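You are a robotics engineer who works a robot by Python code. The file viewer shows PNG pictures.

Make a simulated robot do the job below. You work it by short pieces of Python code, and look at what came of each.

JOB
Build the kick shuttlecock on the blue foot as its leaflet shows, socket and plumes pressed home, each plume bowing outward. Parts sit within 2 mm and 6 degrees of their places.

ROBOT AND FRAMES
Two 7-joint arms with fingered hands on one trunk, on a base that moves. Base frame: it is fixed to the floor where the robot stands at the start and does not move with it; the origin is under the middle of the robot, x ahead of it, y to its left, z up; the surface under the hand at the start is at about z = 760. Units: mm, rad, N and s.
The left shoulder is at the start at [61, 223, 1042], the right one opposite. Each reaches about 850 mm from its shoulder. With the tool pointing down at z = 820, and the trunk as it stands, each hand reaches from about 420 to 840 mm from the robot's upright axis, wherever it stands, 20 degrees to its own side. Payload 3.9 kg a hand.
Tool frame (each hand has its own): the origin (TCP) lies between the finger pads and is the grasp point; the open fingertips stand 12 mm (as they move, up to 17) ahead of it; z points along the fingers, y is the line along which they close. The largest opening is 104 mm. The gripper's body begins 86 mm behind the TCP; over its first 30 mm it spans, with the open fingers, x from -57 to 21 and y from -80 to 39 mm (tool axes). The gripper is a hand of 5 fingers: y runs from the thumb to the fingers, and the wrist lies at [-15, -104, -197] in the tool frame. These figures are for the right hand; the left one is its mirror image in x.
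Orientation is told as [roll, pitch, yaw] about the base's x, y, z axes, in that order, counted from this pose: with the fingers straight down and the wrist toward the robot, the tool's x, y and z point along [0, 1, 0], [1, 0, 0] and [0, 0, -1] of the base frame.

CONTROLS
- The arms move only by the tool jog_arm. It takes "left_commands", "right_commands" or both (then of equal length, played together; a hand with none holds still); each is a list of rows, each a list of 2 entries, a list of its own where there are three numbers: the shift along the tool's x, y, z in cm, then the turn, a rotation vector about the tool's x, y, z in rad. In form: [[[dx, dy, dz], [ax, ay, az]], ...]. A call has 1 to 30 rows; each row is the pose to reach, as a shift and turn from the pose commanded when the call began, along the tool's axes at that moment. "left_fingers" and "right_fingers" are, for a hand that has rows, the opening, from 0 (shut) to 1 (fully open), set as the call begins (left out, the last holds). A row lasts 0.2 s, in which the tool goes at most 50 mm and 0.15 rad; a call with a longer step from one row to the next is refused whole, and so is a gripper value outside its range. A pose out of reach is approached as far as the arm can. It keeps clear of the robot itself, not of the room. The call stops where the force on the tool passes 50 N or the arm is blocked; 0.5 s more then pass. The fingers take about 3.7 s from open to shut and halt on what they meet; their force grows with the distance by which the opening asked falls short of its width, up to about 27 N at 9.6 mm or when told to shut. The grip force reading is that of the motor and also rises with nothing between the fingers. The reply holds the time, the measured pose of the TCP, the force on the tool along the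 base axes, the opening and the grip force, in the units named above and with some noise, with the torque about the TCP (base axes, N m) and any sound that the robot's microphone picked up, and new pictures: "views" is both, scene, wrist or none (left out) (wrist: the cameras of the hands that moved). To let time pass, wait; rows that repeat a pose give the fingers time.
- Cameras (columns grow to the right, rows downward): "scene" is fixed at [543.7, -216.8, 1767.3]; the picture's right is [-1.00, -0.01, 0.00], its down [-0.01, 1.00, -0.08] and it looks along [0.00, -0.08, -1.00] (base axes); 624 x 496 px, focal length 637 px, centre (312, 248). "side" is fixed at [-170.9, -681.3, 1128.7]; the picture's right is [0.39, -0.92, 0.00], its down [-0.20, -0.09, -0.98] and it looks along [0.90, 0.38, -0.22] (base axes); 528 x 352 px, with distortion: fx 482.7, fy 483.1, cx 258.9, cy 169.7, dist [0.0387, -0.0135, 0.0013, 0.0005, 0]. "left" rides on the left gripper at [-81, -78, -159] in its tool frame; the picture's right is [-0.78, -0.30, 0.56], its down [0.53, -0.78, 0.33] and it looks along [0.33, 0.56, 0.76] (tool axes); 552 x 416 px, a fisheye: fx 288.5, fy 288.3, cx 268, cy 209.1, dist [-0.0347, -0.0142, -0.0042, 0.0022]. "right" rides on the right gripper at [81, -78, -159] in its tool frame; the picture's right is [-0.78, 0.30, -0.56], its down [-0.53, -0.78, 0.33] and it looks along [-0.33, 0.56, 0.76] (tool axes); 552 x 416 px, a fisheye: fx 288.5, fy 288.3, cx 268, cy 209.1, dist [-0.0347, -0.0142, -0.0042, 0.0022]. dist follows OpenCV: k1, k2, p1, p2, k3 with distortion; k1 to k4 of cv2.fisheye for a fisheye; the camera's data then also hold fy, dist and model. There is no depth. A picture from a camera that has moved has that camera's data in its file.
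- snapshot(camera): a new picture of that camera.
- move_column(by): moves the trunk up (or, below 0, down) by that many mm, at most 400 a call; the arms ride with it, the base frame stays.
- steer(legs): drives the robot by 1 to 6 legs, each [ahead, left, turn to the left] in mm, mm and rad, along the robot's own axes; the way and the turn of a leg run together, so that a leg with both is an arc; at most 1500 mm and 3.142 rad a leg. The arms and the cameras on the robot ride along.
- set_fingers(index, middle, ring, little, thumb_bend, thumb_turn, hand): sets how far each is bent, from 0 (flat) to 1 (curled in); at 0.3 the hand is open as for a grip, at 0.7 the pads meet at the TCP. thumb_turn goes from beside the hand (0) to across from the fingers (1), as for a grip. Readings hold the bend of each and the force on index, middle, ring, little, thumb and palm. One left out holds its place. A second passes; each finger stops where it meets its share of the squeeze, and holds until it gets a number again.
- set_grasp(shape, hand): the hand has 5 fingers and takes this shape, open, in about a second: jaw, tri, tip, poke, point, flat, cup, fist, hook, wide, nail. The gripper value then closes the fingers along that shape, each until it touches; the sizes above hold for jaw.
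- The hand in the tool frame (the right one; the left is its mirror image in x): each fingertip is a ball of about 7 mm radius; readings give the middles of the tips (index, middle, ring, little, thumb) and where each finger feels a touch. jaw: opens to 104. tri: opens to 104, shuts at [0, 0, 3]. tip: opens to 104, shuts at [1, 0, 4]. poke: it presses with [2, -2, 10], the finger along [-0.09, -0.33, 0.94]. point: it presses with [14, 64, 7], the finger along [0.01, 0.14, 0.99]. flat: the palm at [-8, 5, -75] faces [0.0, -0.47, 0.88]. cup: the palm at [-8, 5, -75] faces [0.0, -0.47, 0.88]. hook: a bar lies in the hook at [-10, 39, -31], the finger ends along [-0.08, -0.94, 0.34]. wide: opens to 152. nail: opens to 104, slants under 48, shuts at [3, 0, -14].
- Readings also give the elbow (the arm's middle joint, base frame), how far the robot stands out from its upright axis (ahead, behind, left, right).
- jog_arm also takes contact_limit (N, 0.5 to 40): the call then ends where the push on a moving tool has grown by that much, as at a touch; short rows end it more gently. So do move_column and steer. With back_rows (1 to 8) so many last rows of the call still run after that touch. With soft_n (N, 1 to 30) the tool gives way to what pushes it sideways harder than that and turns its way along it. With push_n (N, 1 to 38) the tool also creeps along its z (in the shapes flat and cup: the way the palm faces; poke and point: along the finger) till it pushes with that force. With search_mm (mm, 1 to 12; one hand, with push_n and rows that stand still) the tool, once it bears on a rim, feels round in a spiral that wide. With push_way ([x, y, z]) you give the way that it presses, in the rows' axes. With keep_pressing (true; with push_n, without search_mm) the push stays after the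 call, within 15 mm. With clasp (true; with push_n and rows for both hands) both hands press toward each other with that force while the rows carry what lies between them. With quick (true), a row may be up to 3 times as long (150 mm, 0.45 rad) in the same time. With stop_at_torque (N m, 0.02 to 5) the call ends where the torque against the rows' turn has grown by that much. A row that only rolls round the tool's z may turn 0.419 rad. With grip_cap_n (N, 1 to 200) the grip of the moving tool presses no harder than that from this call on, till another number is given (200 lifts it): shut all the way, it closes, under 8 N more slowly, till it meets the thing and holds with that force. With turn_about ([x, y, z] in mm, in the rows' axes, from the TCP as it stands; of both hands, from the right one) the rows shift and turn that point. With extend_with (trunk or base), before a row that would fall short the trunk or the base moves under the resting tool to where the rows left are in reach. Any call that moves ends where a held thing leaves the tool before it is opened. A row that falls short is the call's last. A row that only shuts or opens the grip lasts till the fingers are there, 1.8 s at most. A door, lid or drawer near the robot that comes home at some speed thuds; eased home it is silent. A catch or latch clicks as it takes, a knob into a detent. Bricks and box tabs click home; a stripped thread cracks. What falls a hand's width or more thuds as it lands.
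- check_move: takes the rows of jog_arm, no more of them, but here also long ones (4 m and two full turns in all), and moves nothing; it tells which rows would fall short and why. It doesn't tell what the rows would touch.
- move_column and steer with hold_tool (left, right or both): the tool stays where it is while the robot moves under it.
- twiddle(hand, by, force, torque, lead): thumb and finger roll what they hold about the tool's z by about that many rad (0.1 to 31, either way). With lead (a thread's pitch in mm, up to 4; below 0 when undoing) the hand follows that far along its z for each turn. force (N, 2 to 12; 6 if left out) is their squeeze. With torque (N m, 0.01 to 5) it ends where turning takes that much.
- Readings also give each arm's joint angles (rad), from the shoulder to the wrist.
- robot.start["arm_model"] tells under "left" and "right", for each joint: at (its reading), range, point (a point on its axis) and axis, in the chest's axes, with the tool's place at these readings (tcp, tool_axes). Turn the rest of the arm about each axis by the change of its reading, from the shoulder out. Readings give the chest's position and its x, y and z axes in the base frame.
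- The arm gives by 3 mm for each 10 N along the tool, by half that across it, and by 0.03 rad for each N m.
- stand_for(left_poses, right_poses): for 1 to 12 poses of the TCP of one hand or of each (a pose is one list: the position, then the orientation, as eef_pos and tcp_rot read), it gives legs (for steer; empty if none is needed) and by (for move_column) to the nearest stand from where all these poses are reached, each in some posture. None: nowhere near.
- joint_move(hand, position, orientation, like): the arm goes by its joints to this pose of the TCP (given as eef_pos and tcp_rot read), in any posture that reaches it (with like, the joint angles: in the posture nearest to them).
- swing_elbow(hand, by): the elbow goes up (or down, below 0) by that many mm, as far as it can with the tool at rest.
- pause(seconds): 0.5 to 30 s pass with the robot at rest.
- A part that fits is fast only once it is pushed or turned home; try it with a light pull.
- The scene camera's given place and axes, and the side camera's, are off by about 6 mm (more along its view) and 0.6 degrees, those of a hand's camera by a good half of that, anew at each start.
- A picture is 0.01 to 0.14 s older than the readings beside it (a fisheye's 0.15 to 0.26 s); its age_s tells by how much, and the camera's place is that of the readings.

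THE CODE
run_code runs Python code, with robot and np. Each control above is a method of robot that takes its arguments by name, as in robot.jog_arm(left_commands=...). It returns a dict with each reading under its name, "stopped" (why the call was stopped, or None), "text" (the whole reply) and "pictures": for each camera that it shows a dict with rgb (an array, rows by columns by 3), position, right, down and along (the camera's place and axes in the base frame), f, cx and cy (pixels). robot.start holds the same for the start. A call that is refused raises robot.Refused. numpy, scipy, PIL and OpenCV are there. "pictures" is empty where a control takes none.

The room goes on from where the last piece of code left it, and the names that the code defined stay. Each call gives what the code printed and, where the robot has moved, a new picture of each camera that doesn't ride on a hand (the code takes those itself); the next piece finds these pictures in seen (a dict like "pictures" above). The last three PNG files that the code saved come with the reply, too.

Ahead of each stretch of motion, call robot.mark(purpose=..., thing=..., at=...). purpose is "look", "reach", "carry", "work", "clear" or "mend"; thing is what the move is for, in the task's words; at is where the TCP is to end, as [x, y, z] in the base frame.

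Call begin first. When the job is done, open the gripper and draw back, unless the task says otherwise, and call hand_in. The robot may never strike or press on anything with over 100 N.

Request:
begin()

```text
The code runs in /workdir/runs/start0.
clock: 0.0
left_eef_pos: [500.7, -49.8, 1050.9]
left_tcp_rot: [0.002, 0.002, 0.001]
left_ft_force: [0.3, -0.5, -0.4]
left_ft_torque: [0.03, -0.03, 0.0]
left_grip_width: 103.5
left_grasp_force: 0.0
left_shape: jaw
left_bend: [0.3, 0.3, 0.3, 0.3, 0.3, 0.97]
left_finger forces: [0.0, 0.1, 0.1, 0.0, 0.0, 0.0]
left_fingertips: [[-6.4, 58.2, 2.8], [10.6, 58.9, 3.3], [28.1, 59.8, 0.1], [43.5, 57.7, -19.1], [-0.2, -59.1, 2.1]]
left_joint angles: [1.874, 0.061, -1.035, 1.59, 1.0, -2.011, 1.253]
left_elbow: [385.5, 226.1, 1090.7]
right_eef_pos: [365.0, -493.5, 1075.9]
right_tcp_rot: [0.001, 0.002, 0.002]
right_ft_force: [0.8, 0.1, 0.6]
right_ft_torque: [0.01, -0.03, 0.01]
right_grip_width: 103.7
right_grasp_force: 0.1
right_shape: jaw
right_bend: [0.3, 0.3, 0.3, 0.3, 0.3, 0.97]
right_finger forces: [0.0, 0.0, 0.1, 0.0, 0.0, 0.0]
right_fingertips: [[6.0, 57.8, 2.9], [-11.7, 58.4, 3.9], [-28.2, 58.8, 0.5], [-42.4, 56.7, -19.4], [0.2, -59.3, 2.4]]
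right_joint angles: [0.935, 2.005, -0.283, 1.827, 1.96, -1.323, 0.12]
right_elbow: [-14.4, -522.9, 1150.9]
trunk travel left (down, up): [-167.0, 224.0]
robot x, y, heading: [-0.7, 0.1, 0.001]
stands out: [578.0, 427.0, 289.0, 592.0]
chest position: [22.3, -3.0, 1049.0]
chest axes: [[0.9838, 0.0004, -0.1791], [0.0, 1.0, 0.0024], [0.1791, -0.0023, 0.9838]]
at 0 s; pictures: scene, side
```

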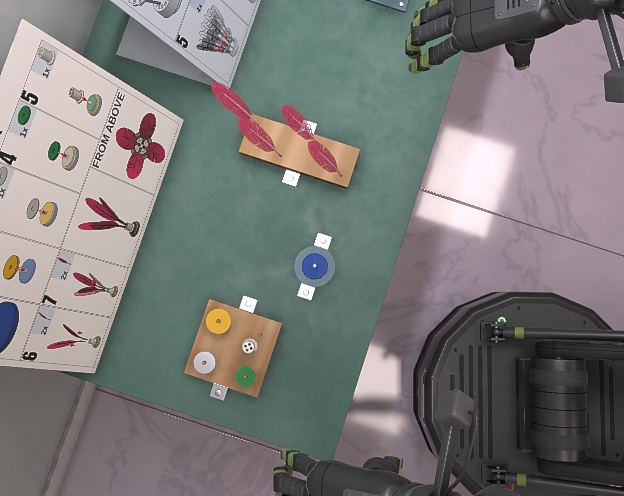

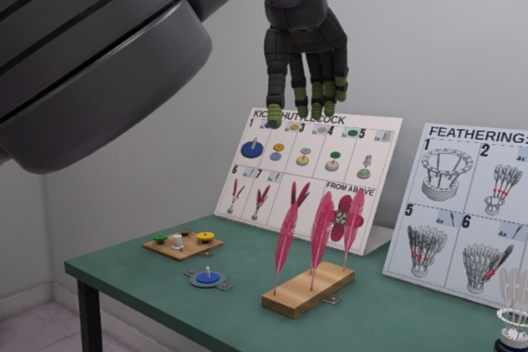

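```python
from PIL import Image
import cv2, json
print(robot.start.keys())
print(robot.start['text'])
print(robot.start['arm_model'])
P={}
for c in ['scene','side','left','right']:
    r=robot.snapshot(camera=c)
    P[c]=r['pictures'][c]
    print(c,{k:(v if k!='rgb' else v.shape) for k,v in P[c].items()})
def up(img,box,s,name):
    x0,y0,x1,y1=box
    im=cv2.resize(img[y0:y1,x0:x1],None,fx=s,fy=s,interpolation=cv2.INTER_CUBIC)
    Image.fromarray(im).save(name)
up(P['scene']['rgb'],(0,0,624,496),2,'a.png')
up(P['left']['rgb'],(0,0,552,416),2,'b.png')
up(P['right']['rgb'],(0,0,552,416),2,'c.png')
```

```text
dict_keys(['stopped', 'text', 'clock', 'left_eef_pos', 'left_tcp_rot', 'left_ft_force', 'left_ft_torque', 'left_grip_width', 'left_grasp_force', 'left_shape', 'left_bend', 'left_finger forces', 'left_fingertips', 'left_joint angles', 'left_elbow', 'right_eef_pos', 'right_tcp_rot', 'right_ft_force', 'right_ft_torque', 'right_grip_width', 'right_grasp_force', 'right_shape', 'right_bend', 'right_finger forces', 'right_fingertips', 'right_joint angles', 'right_elbow', 'trunk travel left (down, up)', 'robot x, y, heading', 'stands out', 'chest position', 'chest axes', 'pictures', 'arm_model'])
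clock: 0.0
left_eef_pos: [500.7, -49.8, 1050.9]
left_tcp_rot: [0.002, 0.002, 0.001]
left_ft_force: [0.3, -0.5, -0.4]
left_ft_torque: [0.03, -0.03, 0.0]
left_grip_width: 103.5
left_grasp_force: 0.0
left_shape: jaw
left_bend: [0.3, 0.3, 0.3, 0.3, 0.3, 0.97]
left_finger forces: [0.0, 0.1, 0.1, 0.0, 0.0, 0.0]
left_fingertips: [[-6.4, 58.2, 2.8], [10.6, 58.9, 3.3], [28.1, 59.8, 0.1], [43.5, 57.7, -19.1], [-0.2, -59.1, 2.1]]
left_joint angles: [1.874, 0.061, -1.035, 1.59, 1.0, -2.011, 1.253]
left_elbow: [385.5, 226.1, 1090.7]
right_eef_pos: [365.0, -493.5, 1075.9]
right_tcp_rot: [0.001, 0.002, 0.002]
right_ft_force: [0.8, 0.1, 0.6]
right_ft_torque: [0.01, -0.03, 0.01]
right_grip_width: 103.7
right_grasp_force: 0.1
right_shape: jaw
right_bend: [0.3, 0.3, 0.3, 0.3, 0.3, 0.97]
right_finger forces: [0.0, 0.0, 0.1, 0.0, 0.0, 0.0]
right_fingertips: [[6.0, 57.8, 2.9], [-11.7, 58.4, 3.9], [-28.2, 58.8, 0.5], [-42.4, 56.7, -19.4], [0.2, -59.3, 2.4]]
right_joint angles: [0.935, 2.005, -0.283, 1.827, 1.96, -1.323, 0.12]
right_elbow: [-14.4, -522.9, 1150.9]
trunk travel left (down, up): [-167.0, 224.0]
robot x, y, heading: [-0.7, 0.1, 0.001]
stands out: [578.0, 427.0, 289.0, 592.0]
chest position: [22.3, -3.0, 1049.0]
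chest axes: [[0.9838, 0.0004, -0.1791], [0.0, 1.0, 0.0024], [0.1791, -0.0023, 0.9838]]
{'left': {'at': [1.87466, 0.06144, -1.03446, 1.58947, 1.00025, -2.01027, 1.25315], 'range': [[-1.15192, 2.96706], [-0.40143, 2.56563], [-2.56563, 2.56563], [0.03491, 2.51327], [-2.86234, 2.86234], [-2.00713, 2.00713], [-3.00197, 3.00197]], 'point': [[38.9, 156.0, 0.1], [38.9, 225.5, 0.0], [132.5, 231.6, 29.4], [348.8, 228.6, 108.1], [356.1, 146.5, 162.7], [331.1, -29.9, 265.4], [371.6, -30.1, 228.1]], 'axis': [[-0.0004, -1.0, 0.0023], [-0.3001, 0.0023, 0.9539], [-0.9521, -0.0616, -0.2994], [0.2877, -0.512, -0.8094], [0.1212, 0.8578, -0.4995], [-0.6442, -0.3149, -0.697], [-0.7349, 0.0026, 0.6781]], 'slides': [False, False, False, False, False, False, False], 'tcp': [469.2, -45.6, 90.0], 'tool_axes': [[0.0002, 1.0, -0.0037], [0.9839, 0.0005, 0.1788], [0.1789, -0.0037, -0.9839]]}, 'right': {'at': [0.93602, 2.00503, -0.28187, 1.82736, 1.96, -1.32331, 0.11956], 'range': [[-1.15192, 2.96706], [-0.40143, 2.56563], [-2.56563, 2.56563], [0.03491, 2.51327], [-2.86234, 2.86234], [-2.00713, 2.00713], [-3.00197, 3.00197]], 'point': [[38.8, -151.1, 0.8], [38.7, -220.6, 1.0], [5.4, -309.7, 25.7], [-57.0, -519.9, 95.8], [21.0, -526.6, 156.2], [192.2, -502.3, 267.3], [232.6, -502.5, 230.0]], 'axis': [[-0.0004, -1.0, 0.0023], [-0.5922, -0.0016, -0.8058], [-0.3394, -0.9064, 0.2513], [-0.5372, 0.4061, 0.7392], [0.833, 0.1178, 0.5406], [0.0813, -0.9925, 0.091], [0.7347, -0.002, -0.6784]], 'slides': [False, False, False, False, False, False, False], 'tcp': [330.2, -487.9, 91.8], 'tool_axes': [[-0.0004, 1.0, -0.0034], [0.9839, 0.001, 0.1785], [0.1785, -0.0033, -0.9839]]}}
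scene {'position': array([ 543.7, -216.8, 1767.3]), 'right': array([-0.9999, -0.0121,  0.    ]), 'down': array([-0.012 ,  0.9965, -0.0832]), 'along': array([ 0.001 , -0.0832, -0.9965]), 'f': 637.4, 'cx': 312.0, 'cy': 248.0, 'age_s': 0.037, 'rgb': (496, 624, 3)}
side {'position': array([-170.9, -681.3, 1128.7]), 'right': array([ 0.3943, -0.919 ,  0.    ]), 'down': array([-0.2029, -0.0871, -0.9753]), 'along': array([ 0.8963,  0.3845, -0.2208]), 'f': 482.7, 'cx': 258.9, 'cy': 169.7, 'fy': 483.1, 'dist': array([ 0.0387, -0.0135,  0.0013,  0.0005,  0.    ]), 'model': 'radial', 'age_s': 0.027, 'rgb': (352, 528, 3)}
left {'position': array([ 423.6, -131.7, 1210.8]), 'right': array([-0.296 , -0.776 , -0.5569]), 'down': array([-0.7784,  0.534 , -0.3301]), 'along': array([ 0.5536,  0.3358, -0.7621]), 'f': 288.5, 'cx': 268.0, 'cy': 209.1, 'fy': 288.3, 'dist': array([-0.0347, -0.0142, -0.0042,  0.0022]), 'model': 'fisheye', 'age_s': 0.21, 'rgb': (416, 552, 3)}
right {'position': array([ 286.3, -411.8, 1234.2]), 'right': array([ 0.2976, -0.7764,  0.5556]), 'down': array([-0.7764, -0.5355, -0.3324]), 'along': array([ 0.5555, -0.3324, -0.7621]), 'f': 288.5, 'cx': 268.0, 'cy': 209.1, 'fy': 288.3, 'dist': array([-0.0347, -0.0142, -0.0042,  0.0022]), 'model': 'fisheye', 'age_s': 0.232, 'rgb': (416, 552, 3)}
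at 0 s; pictures: a.png, b.png, c.png
```

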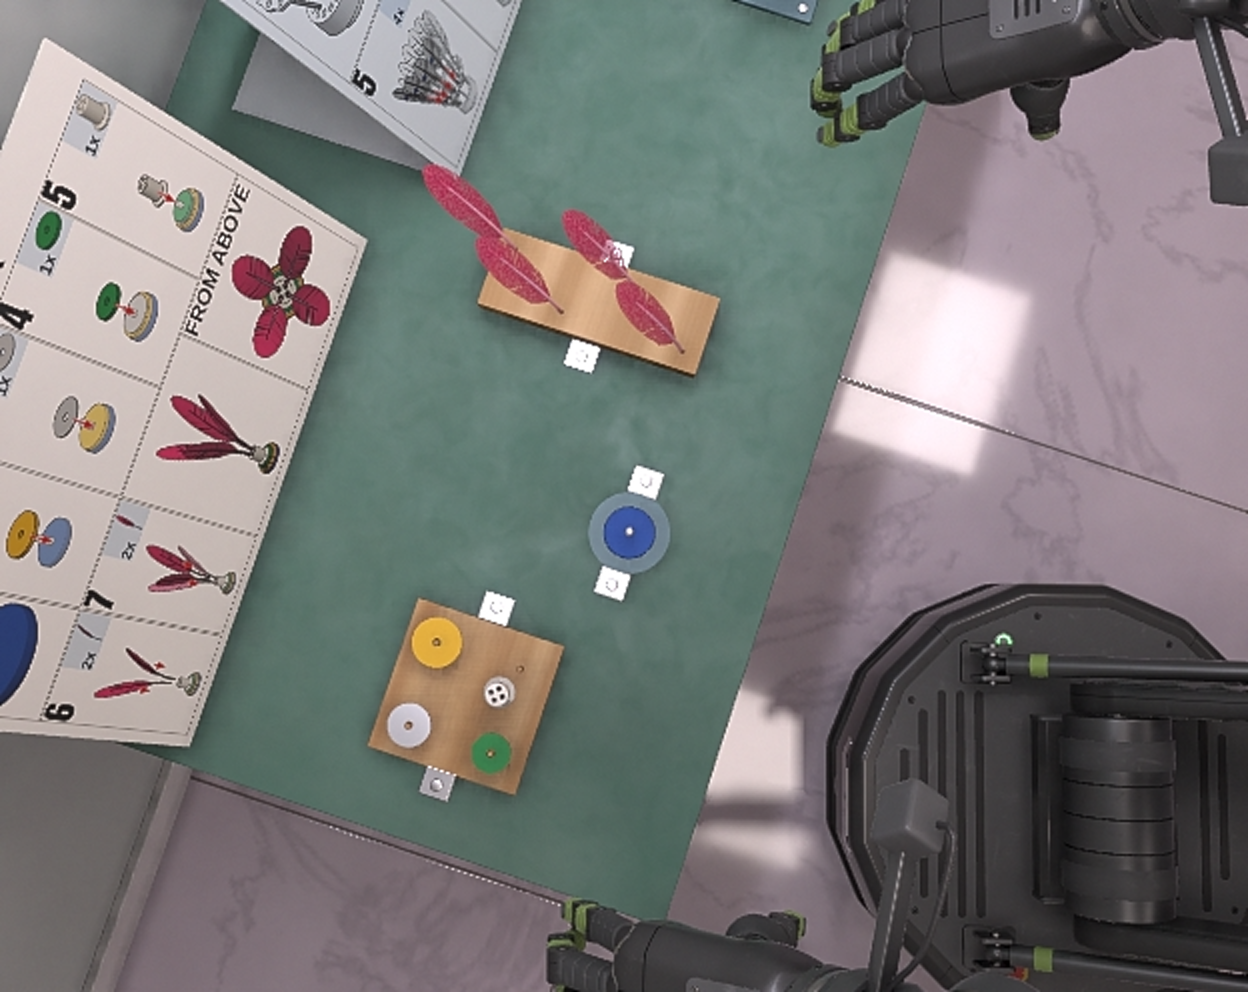

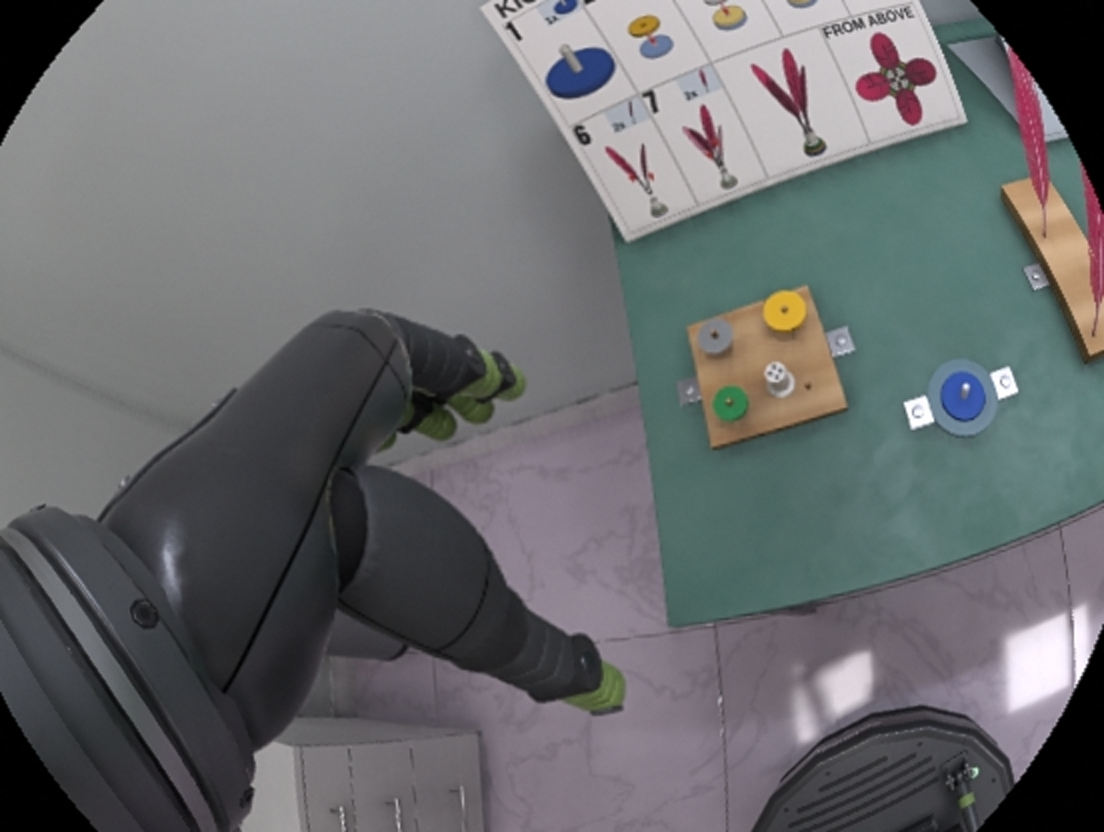

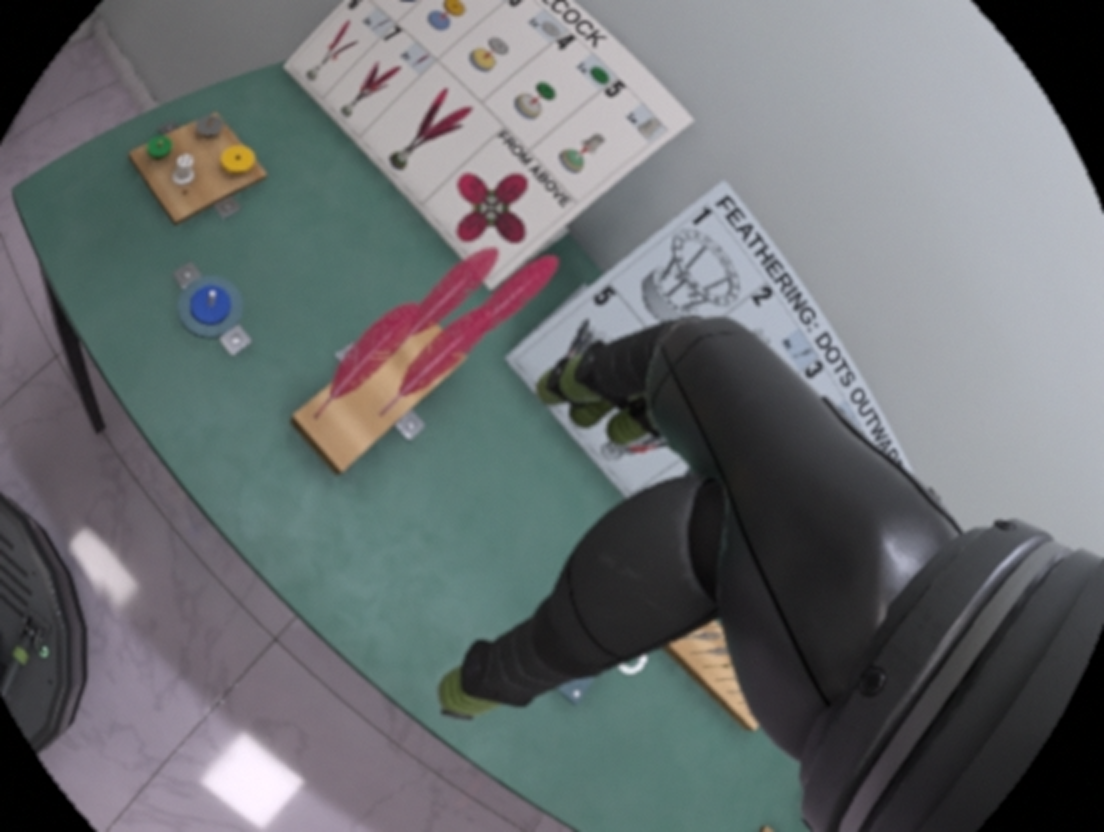

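```python
def snap(c,n=6):
    ims=[];p=None
    for i in range(n):
        p=robot.snapshot(camera=c)['pictures'][c]
        ims.append(p['rgb'].astype(np.float32))
    p=dict(p); p['rgb']=np.clip(np.mean(ims,0),0,255).astype(np.uint8); p['sd']=np.std(ims,0).mean()
    return p
for c in ['scene','side','left','right']:
    P[c]=snap(c,8); print(c,P[c]['sd'])
P0=dict(P)
def up(img,box,s,name=None,rot=0,grid=0):
    x0,y0,x1,y1=box
    im=cv2.resize(img[y0:y1,x0:x1],None,fx=s,fy=s,interpolation=cv2.INTER_CUBIC)
    if grid:
        im=im.copy()
        for x in range((x0//grid+1)*grid,x1,grid):
            X=int((x-x0+0.5)*s); cv2.line(im,(X,0),(X,8),(255,255,0),1); cv2.putText(im,str(x),(X+2,20),0,0.4,(255,255,0),1)
        for y in range((y0//grid+1)*grid,y1,grid):
            Y=int((y-y0+0.5)*s); cv2.line(im,(0,Y),(8,Y),(255,255,0),1); cv2.putText(im,str(y),(10,Y+4),0,0.4,(255,255,0),1)
    if rot: im=np.ascontiguousarray(np.rot90(im,rot))
    if name: Image.fromarray(im).save(name)
    return im
up(P['scene']['rgb'],(0,10,200,385),4,'a.png',rot=-1)
up(P['side']['rgb'],(205,95,415,265),6,'b.png')
up(P['left']['rgb'],(230,0,500,130),5,'c.png')
print(robot.pause(seconds=0.5)['clock'] if False else '')
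```

```text
scene 0.7209603
side 0.69092816
left 2.9537914
right 7.065618
at 0 s; pictures: a.png, b.png, c.png
```

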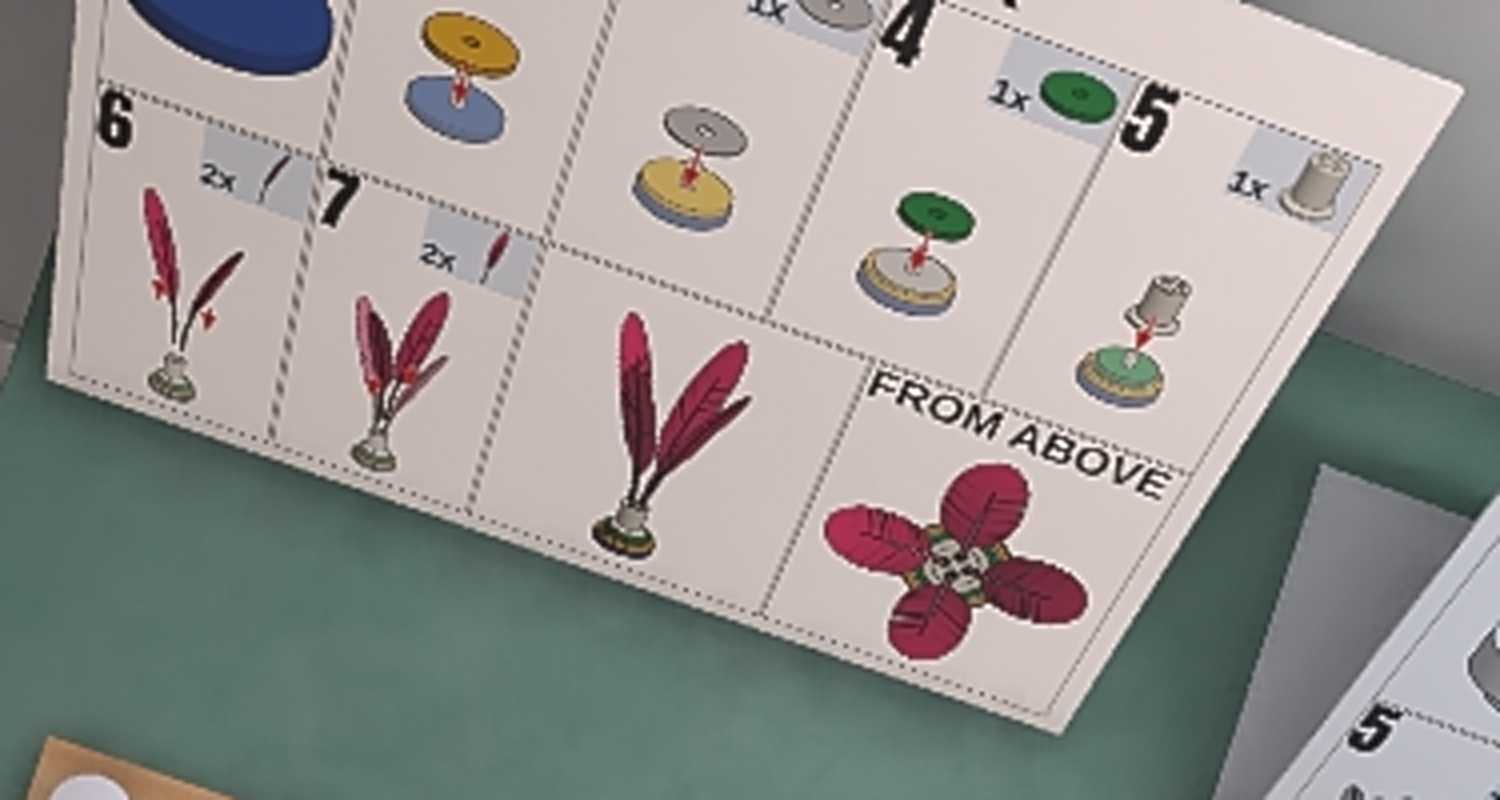

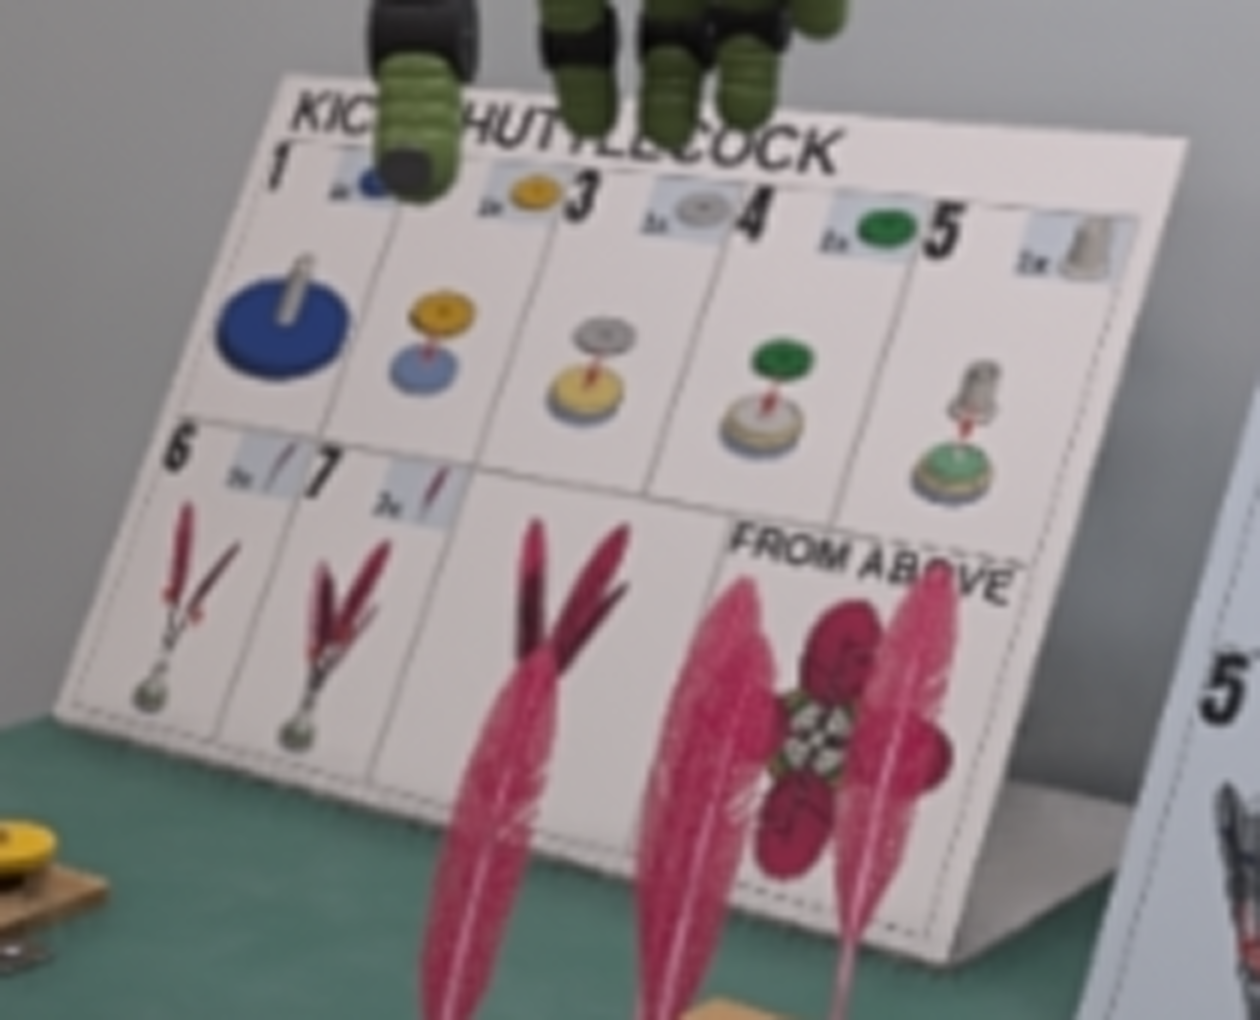

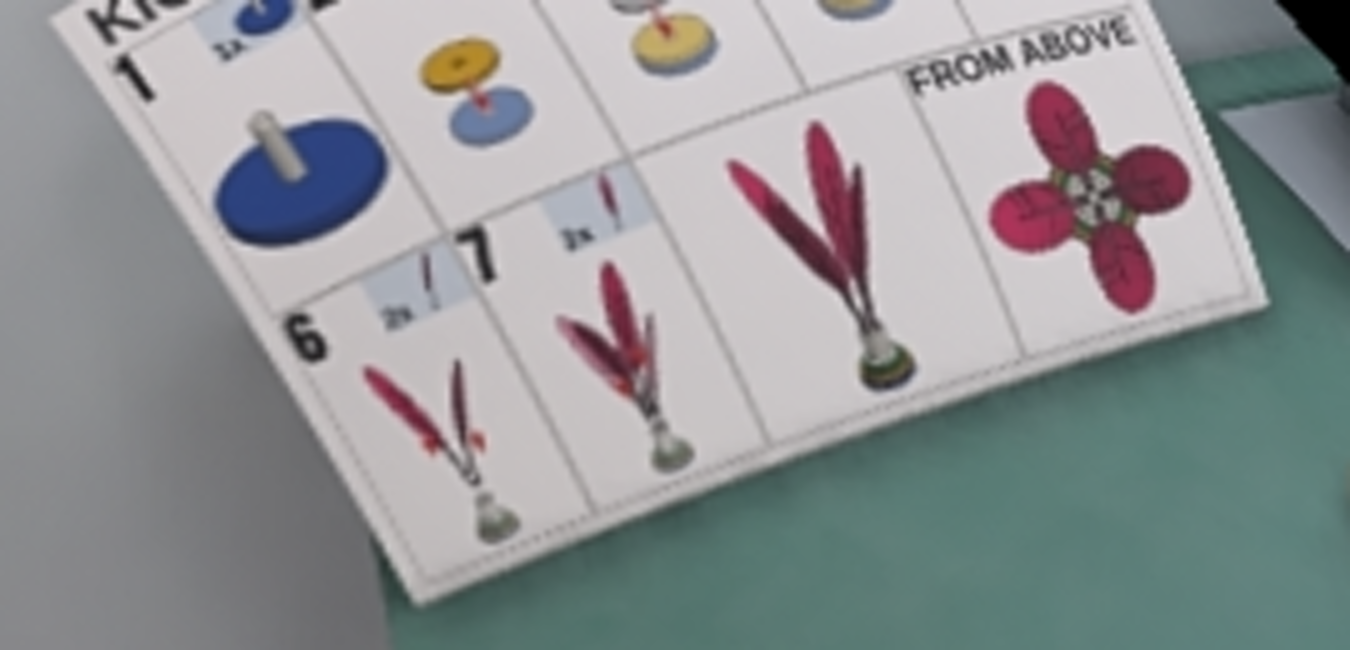

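```python
up(P['scene']['rgb'],(175,225,345,405),6,'a.png',grid=10)
up(P['side']['rgb'],(130,220,250,300),10,'b.png',grid=10)
up(P['left']['rgb'],(330,130,520,235),7,'c.png',grid=10)
```

```text
at 0 s; pictures: a.png, b.png, c.png
```

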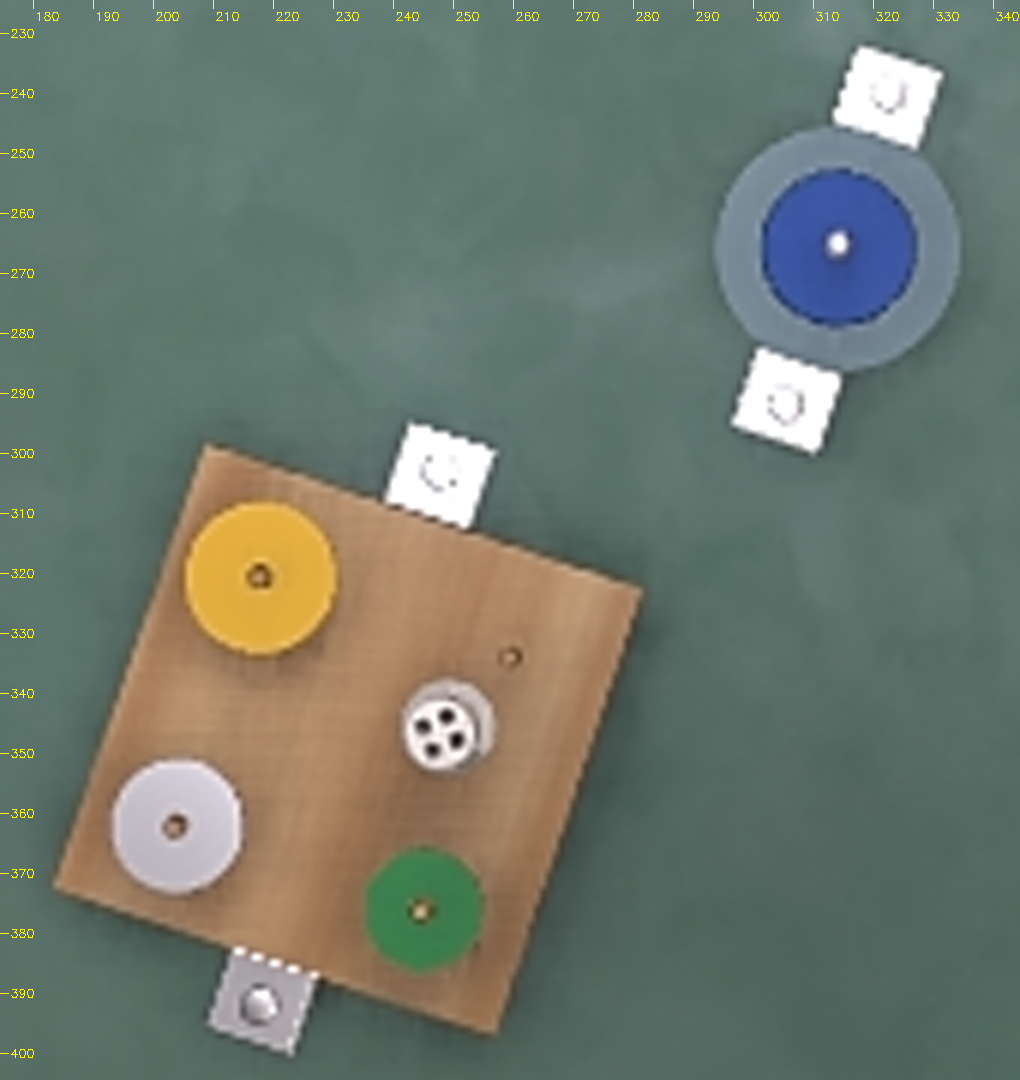

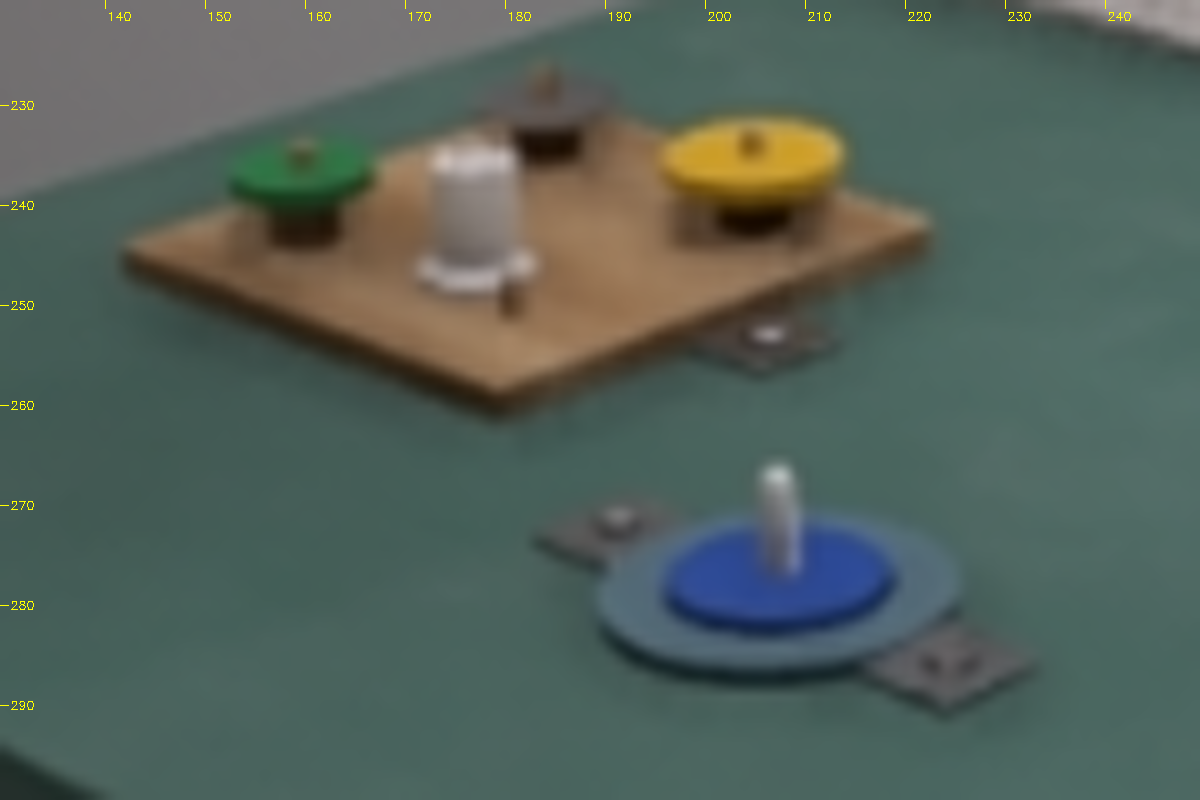

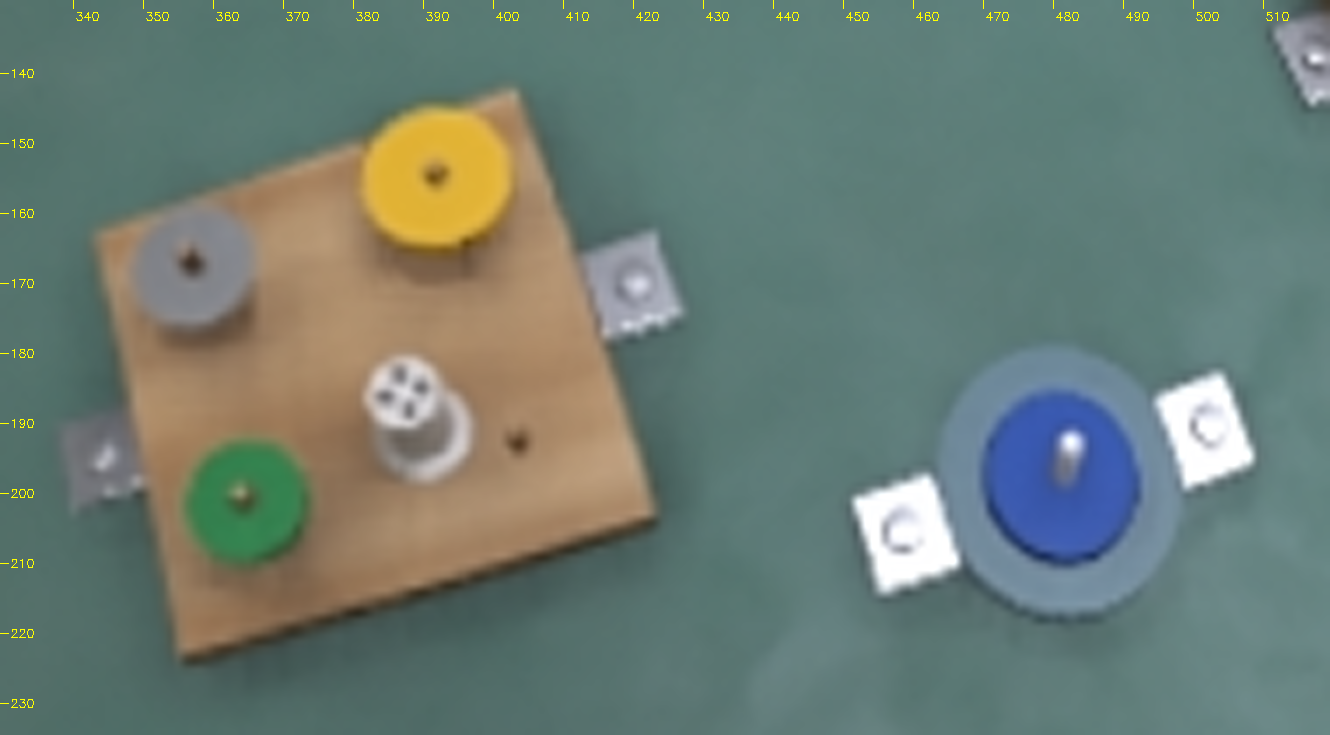

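```python
up(P['scene']['rgb'],(200,70,370,200),7,'a.png',grid=10)
up(P['side']['rgb'],(250,175,390,325),7,'b.png',grid=10)
up(P['right']['rgb'],(135,110,295,245),7,'c.png',grid=10)
```

```text
at 0 s; pictures: a.png, b.png, c.png
```

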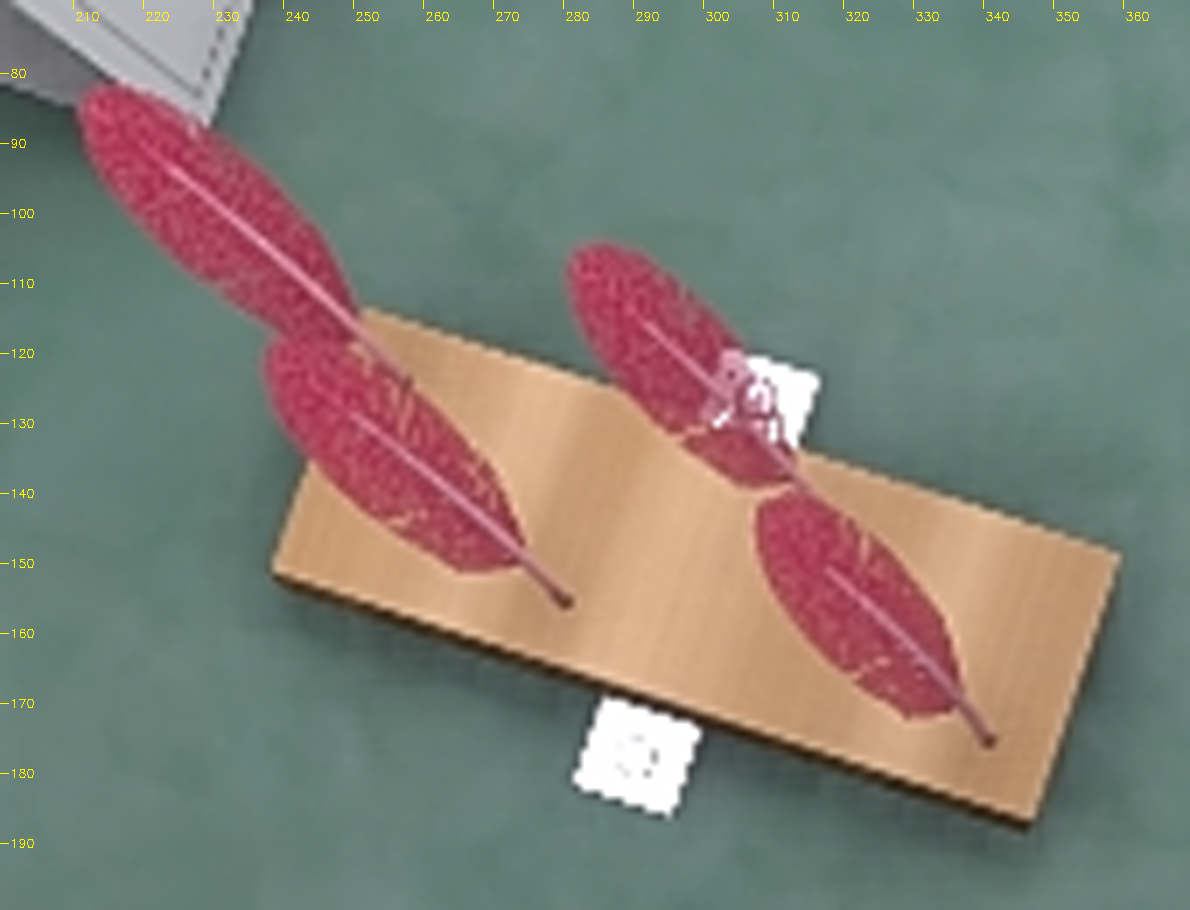

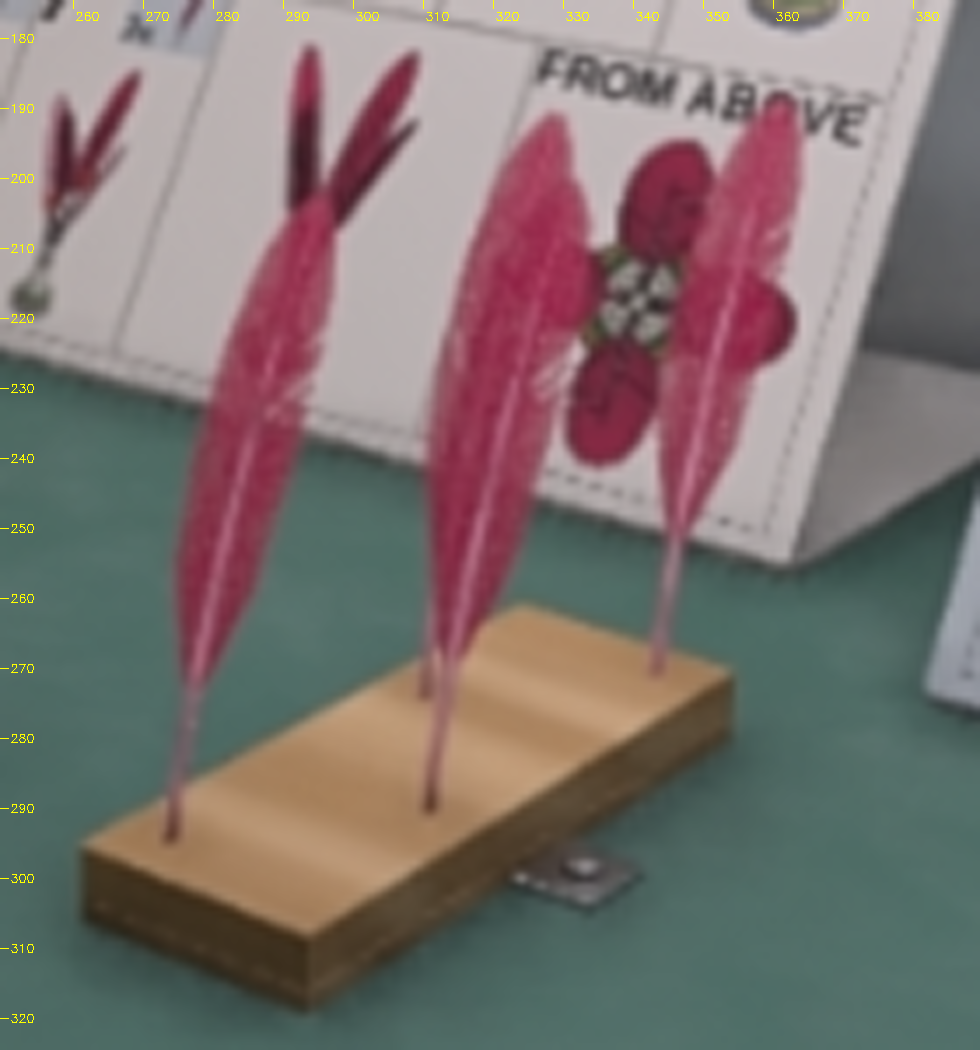

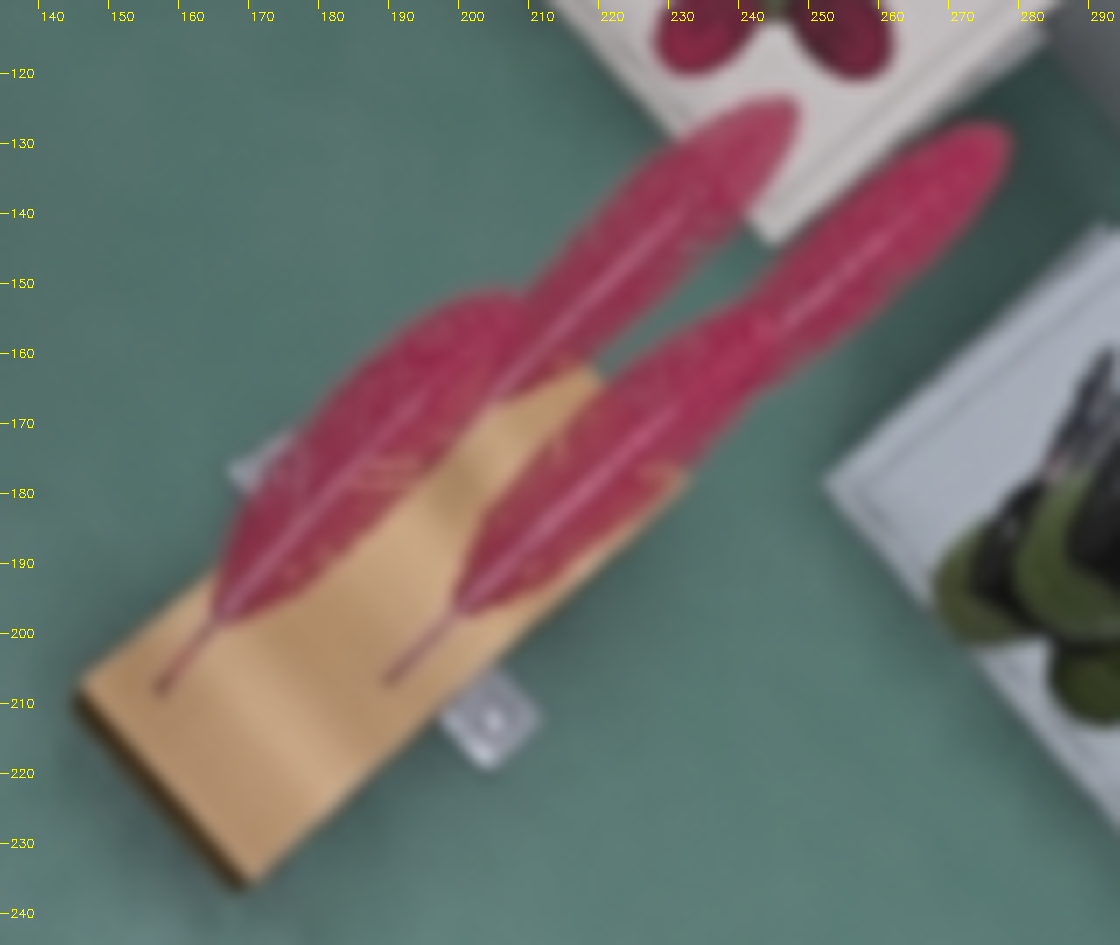

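```python
P['right']=snap('right',24); P['left']=snap('left',16); P0=dict(P)
up(P['right']['rgb'],(55,45,145,185),8,'a.png',grid=10)
up(P['left']['rgb'],(470,10,552,200),6,'b.png',grid=10)
up(P['side']['rgb'],(0,0,528,352),2,'c.png',grid=50)
```

```text
at 0 s; pictures: a.png, b.png, c.png
```

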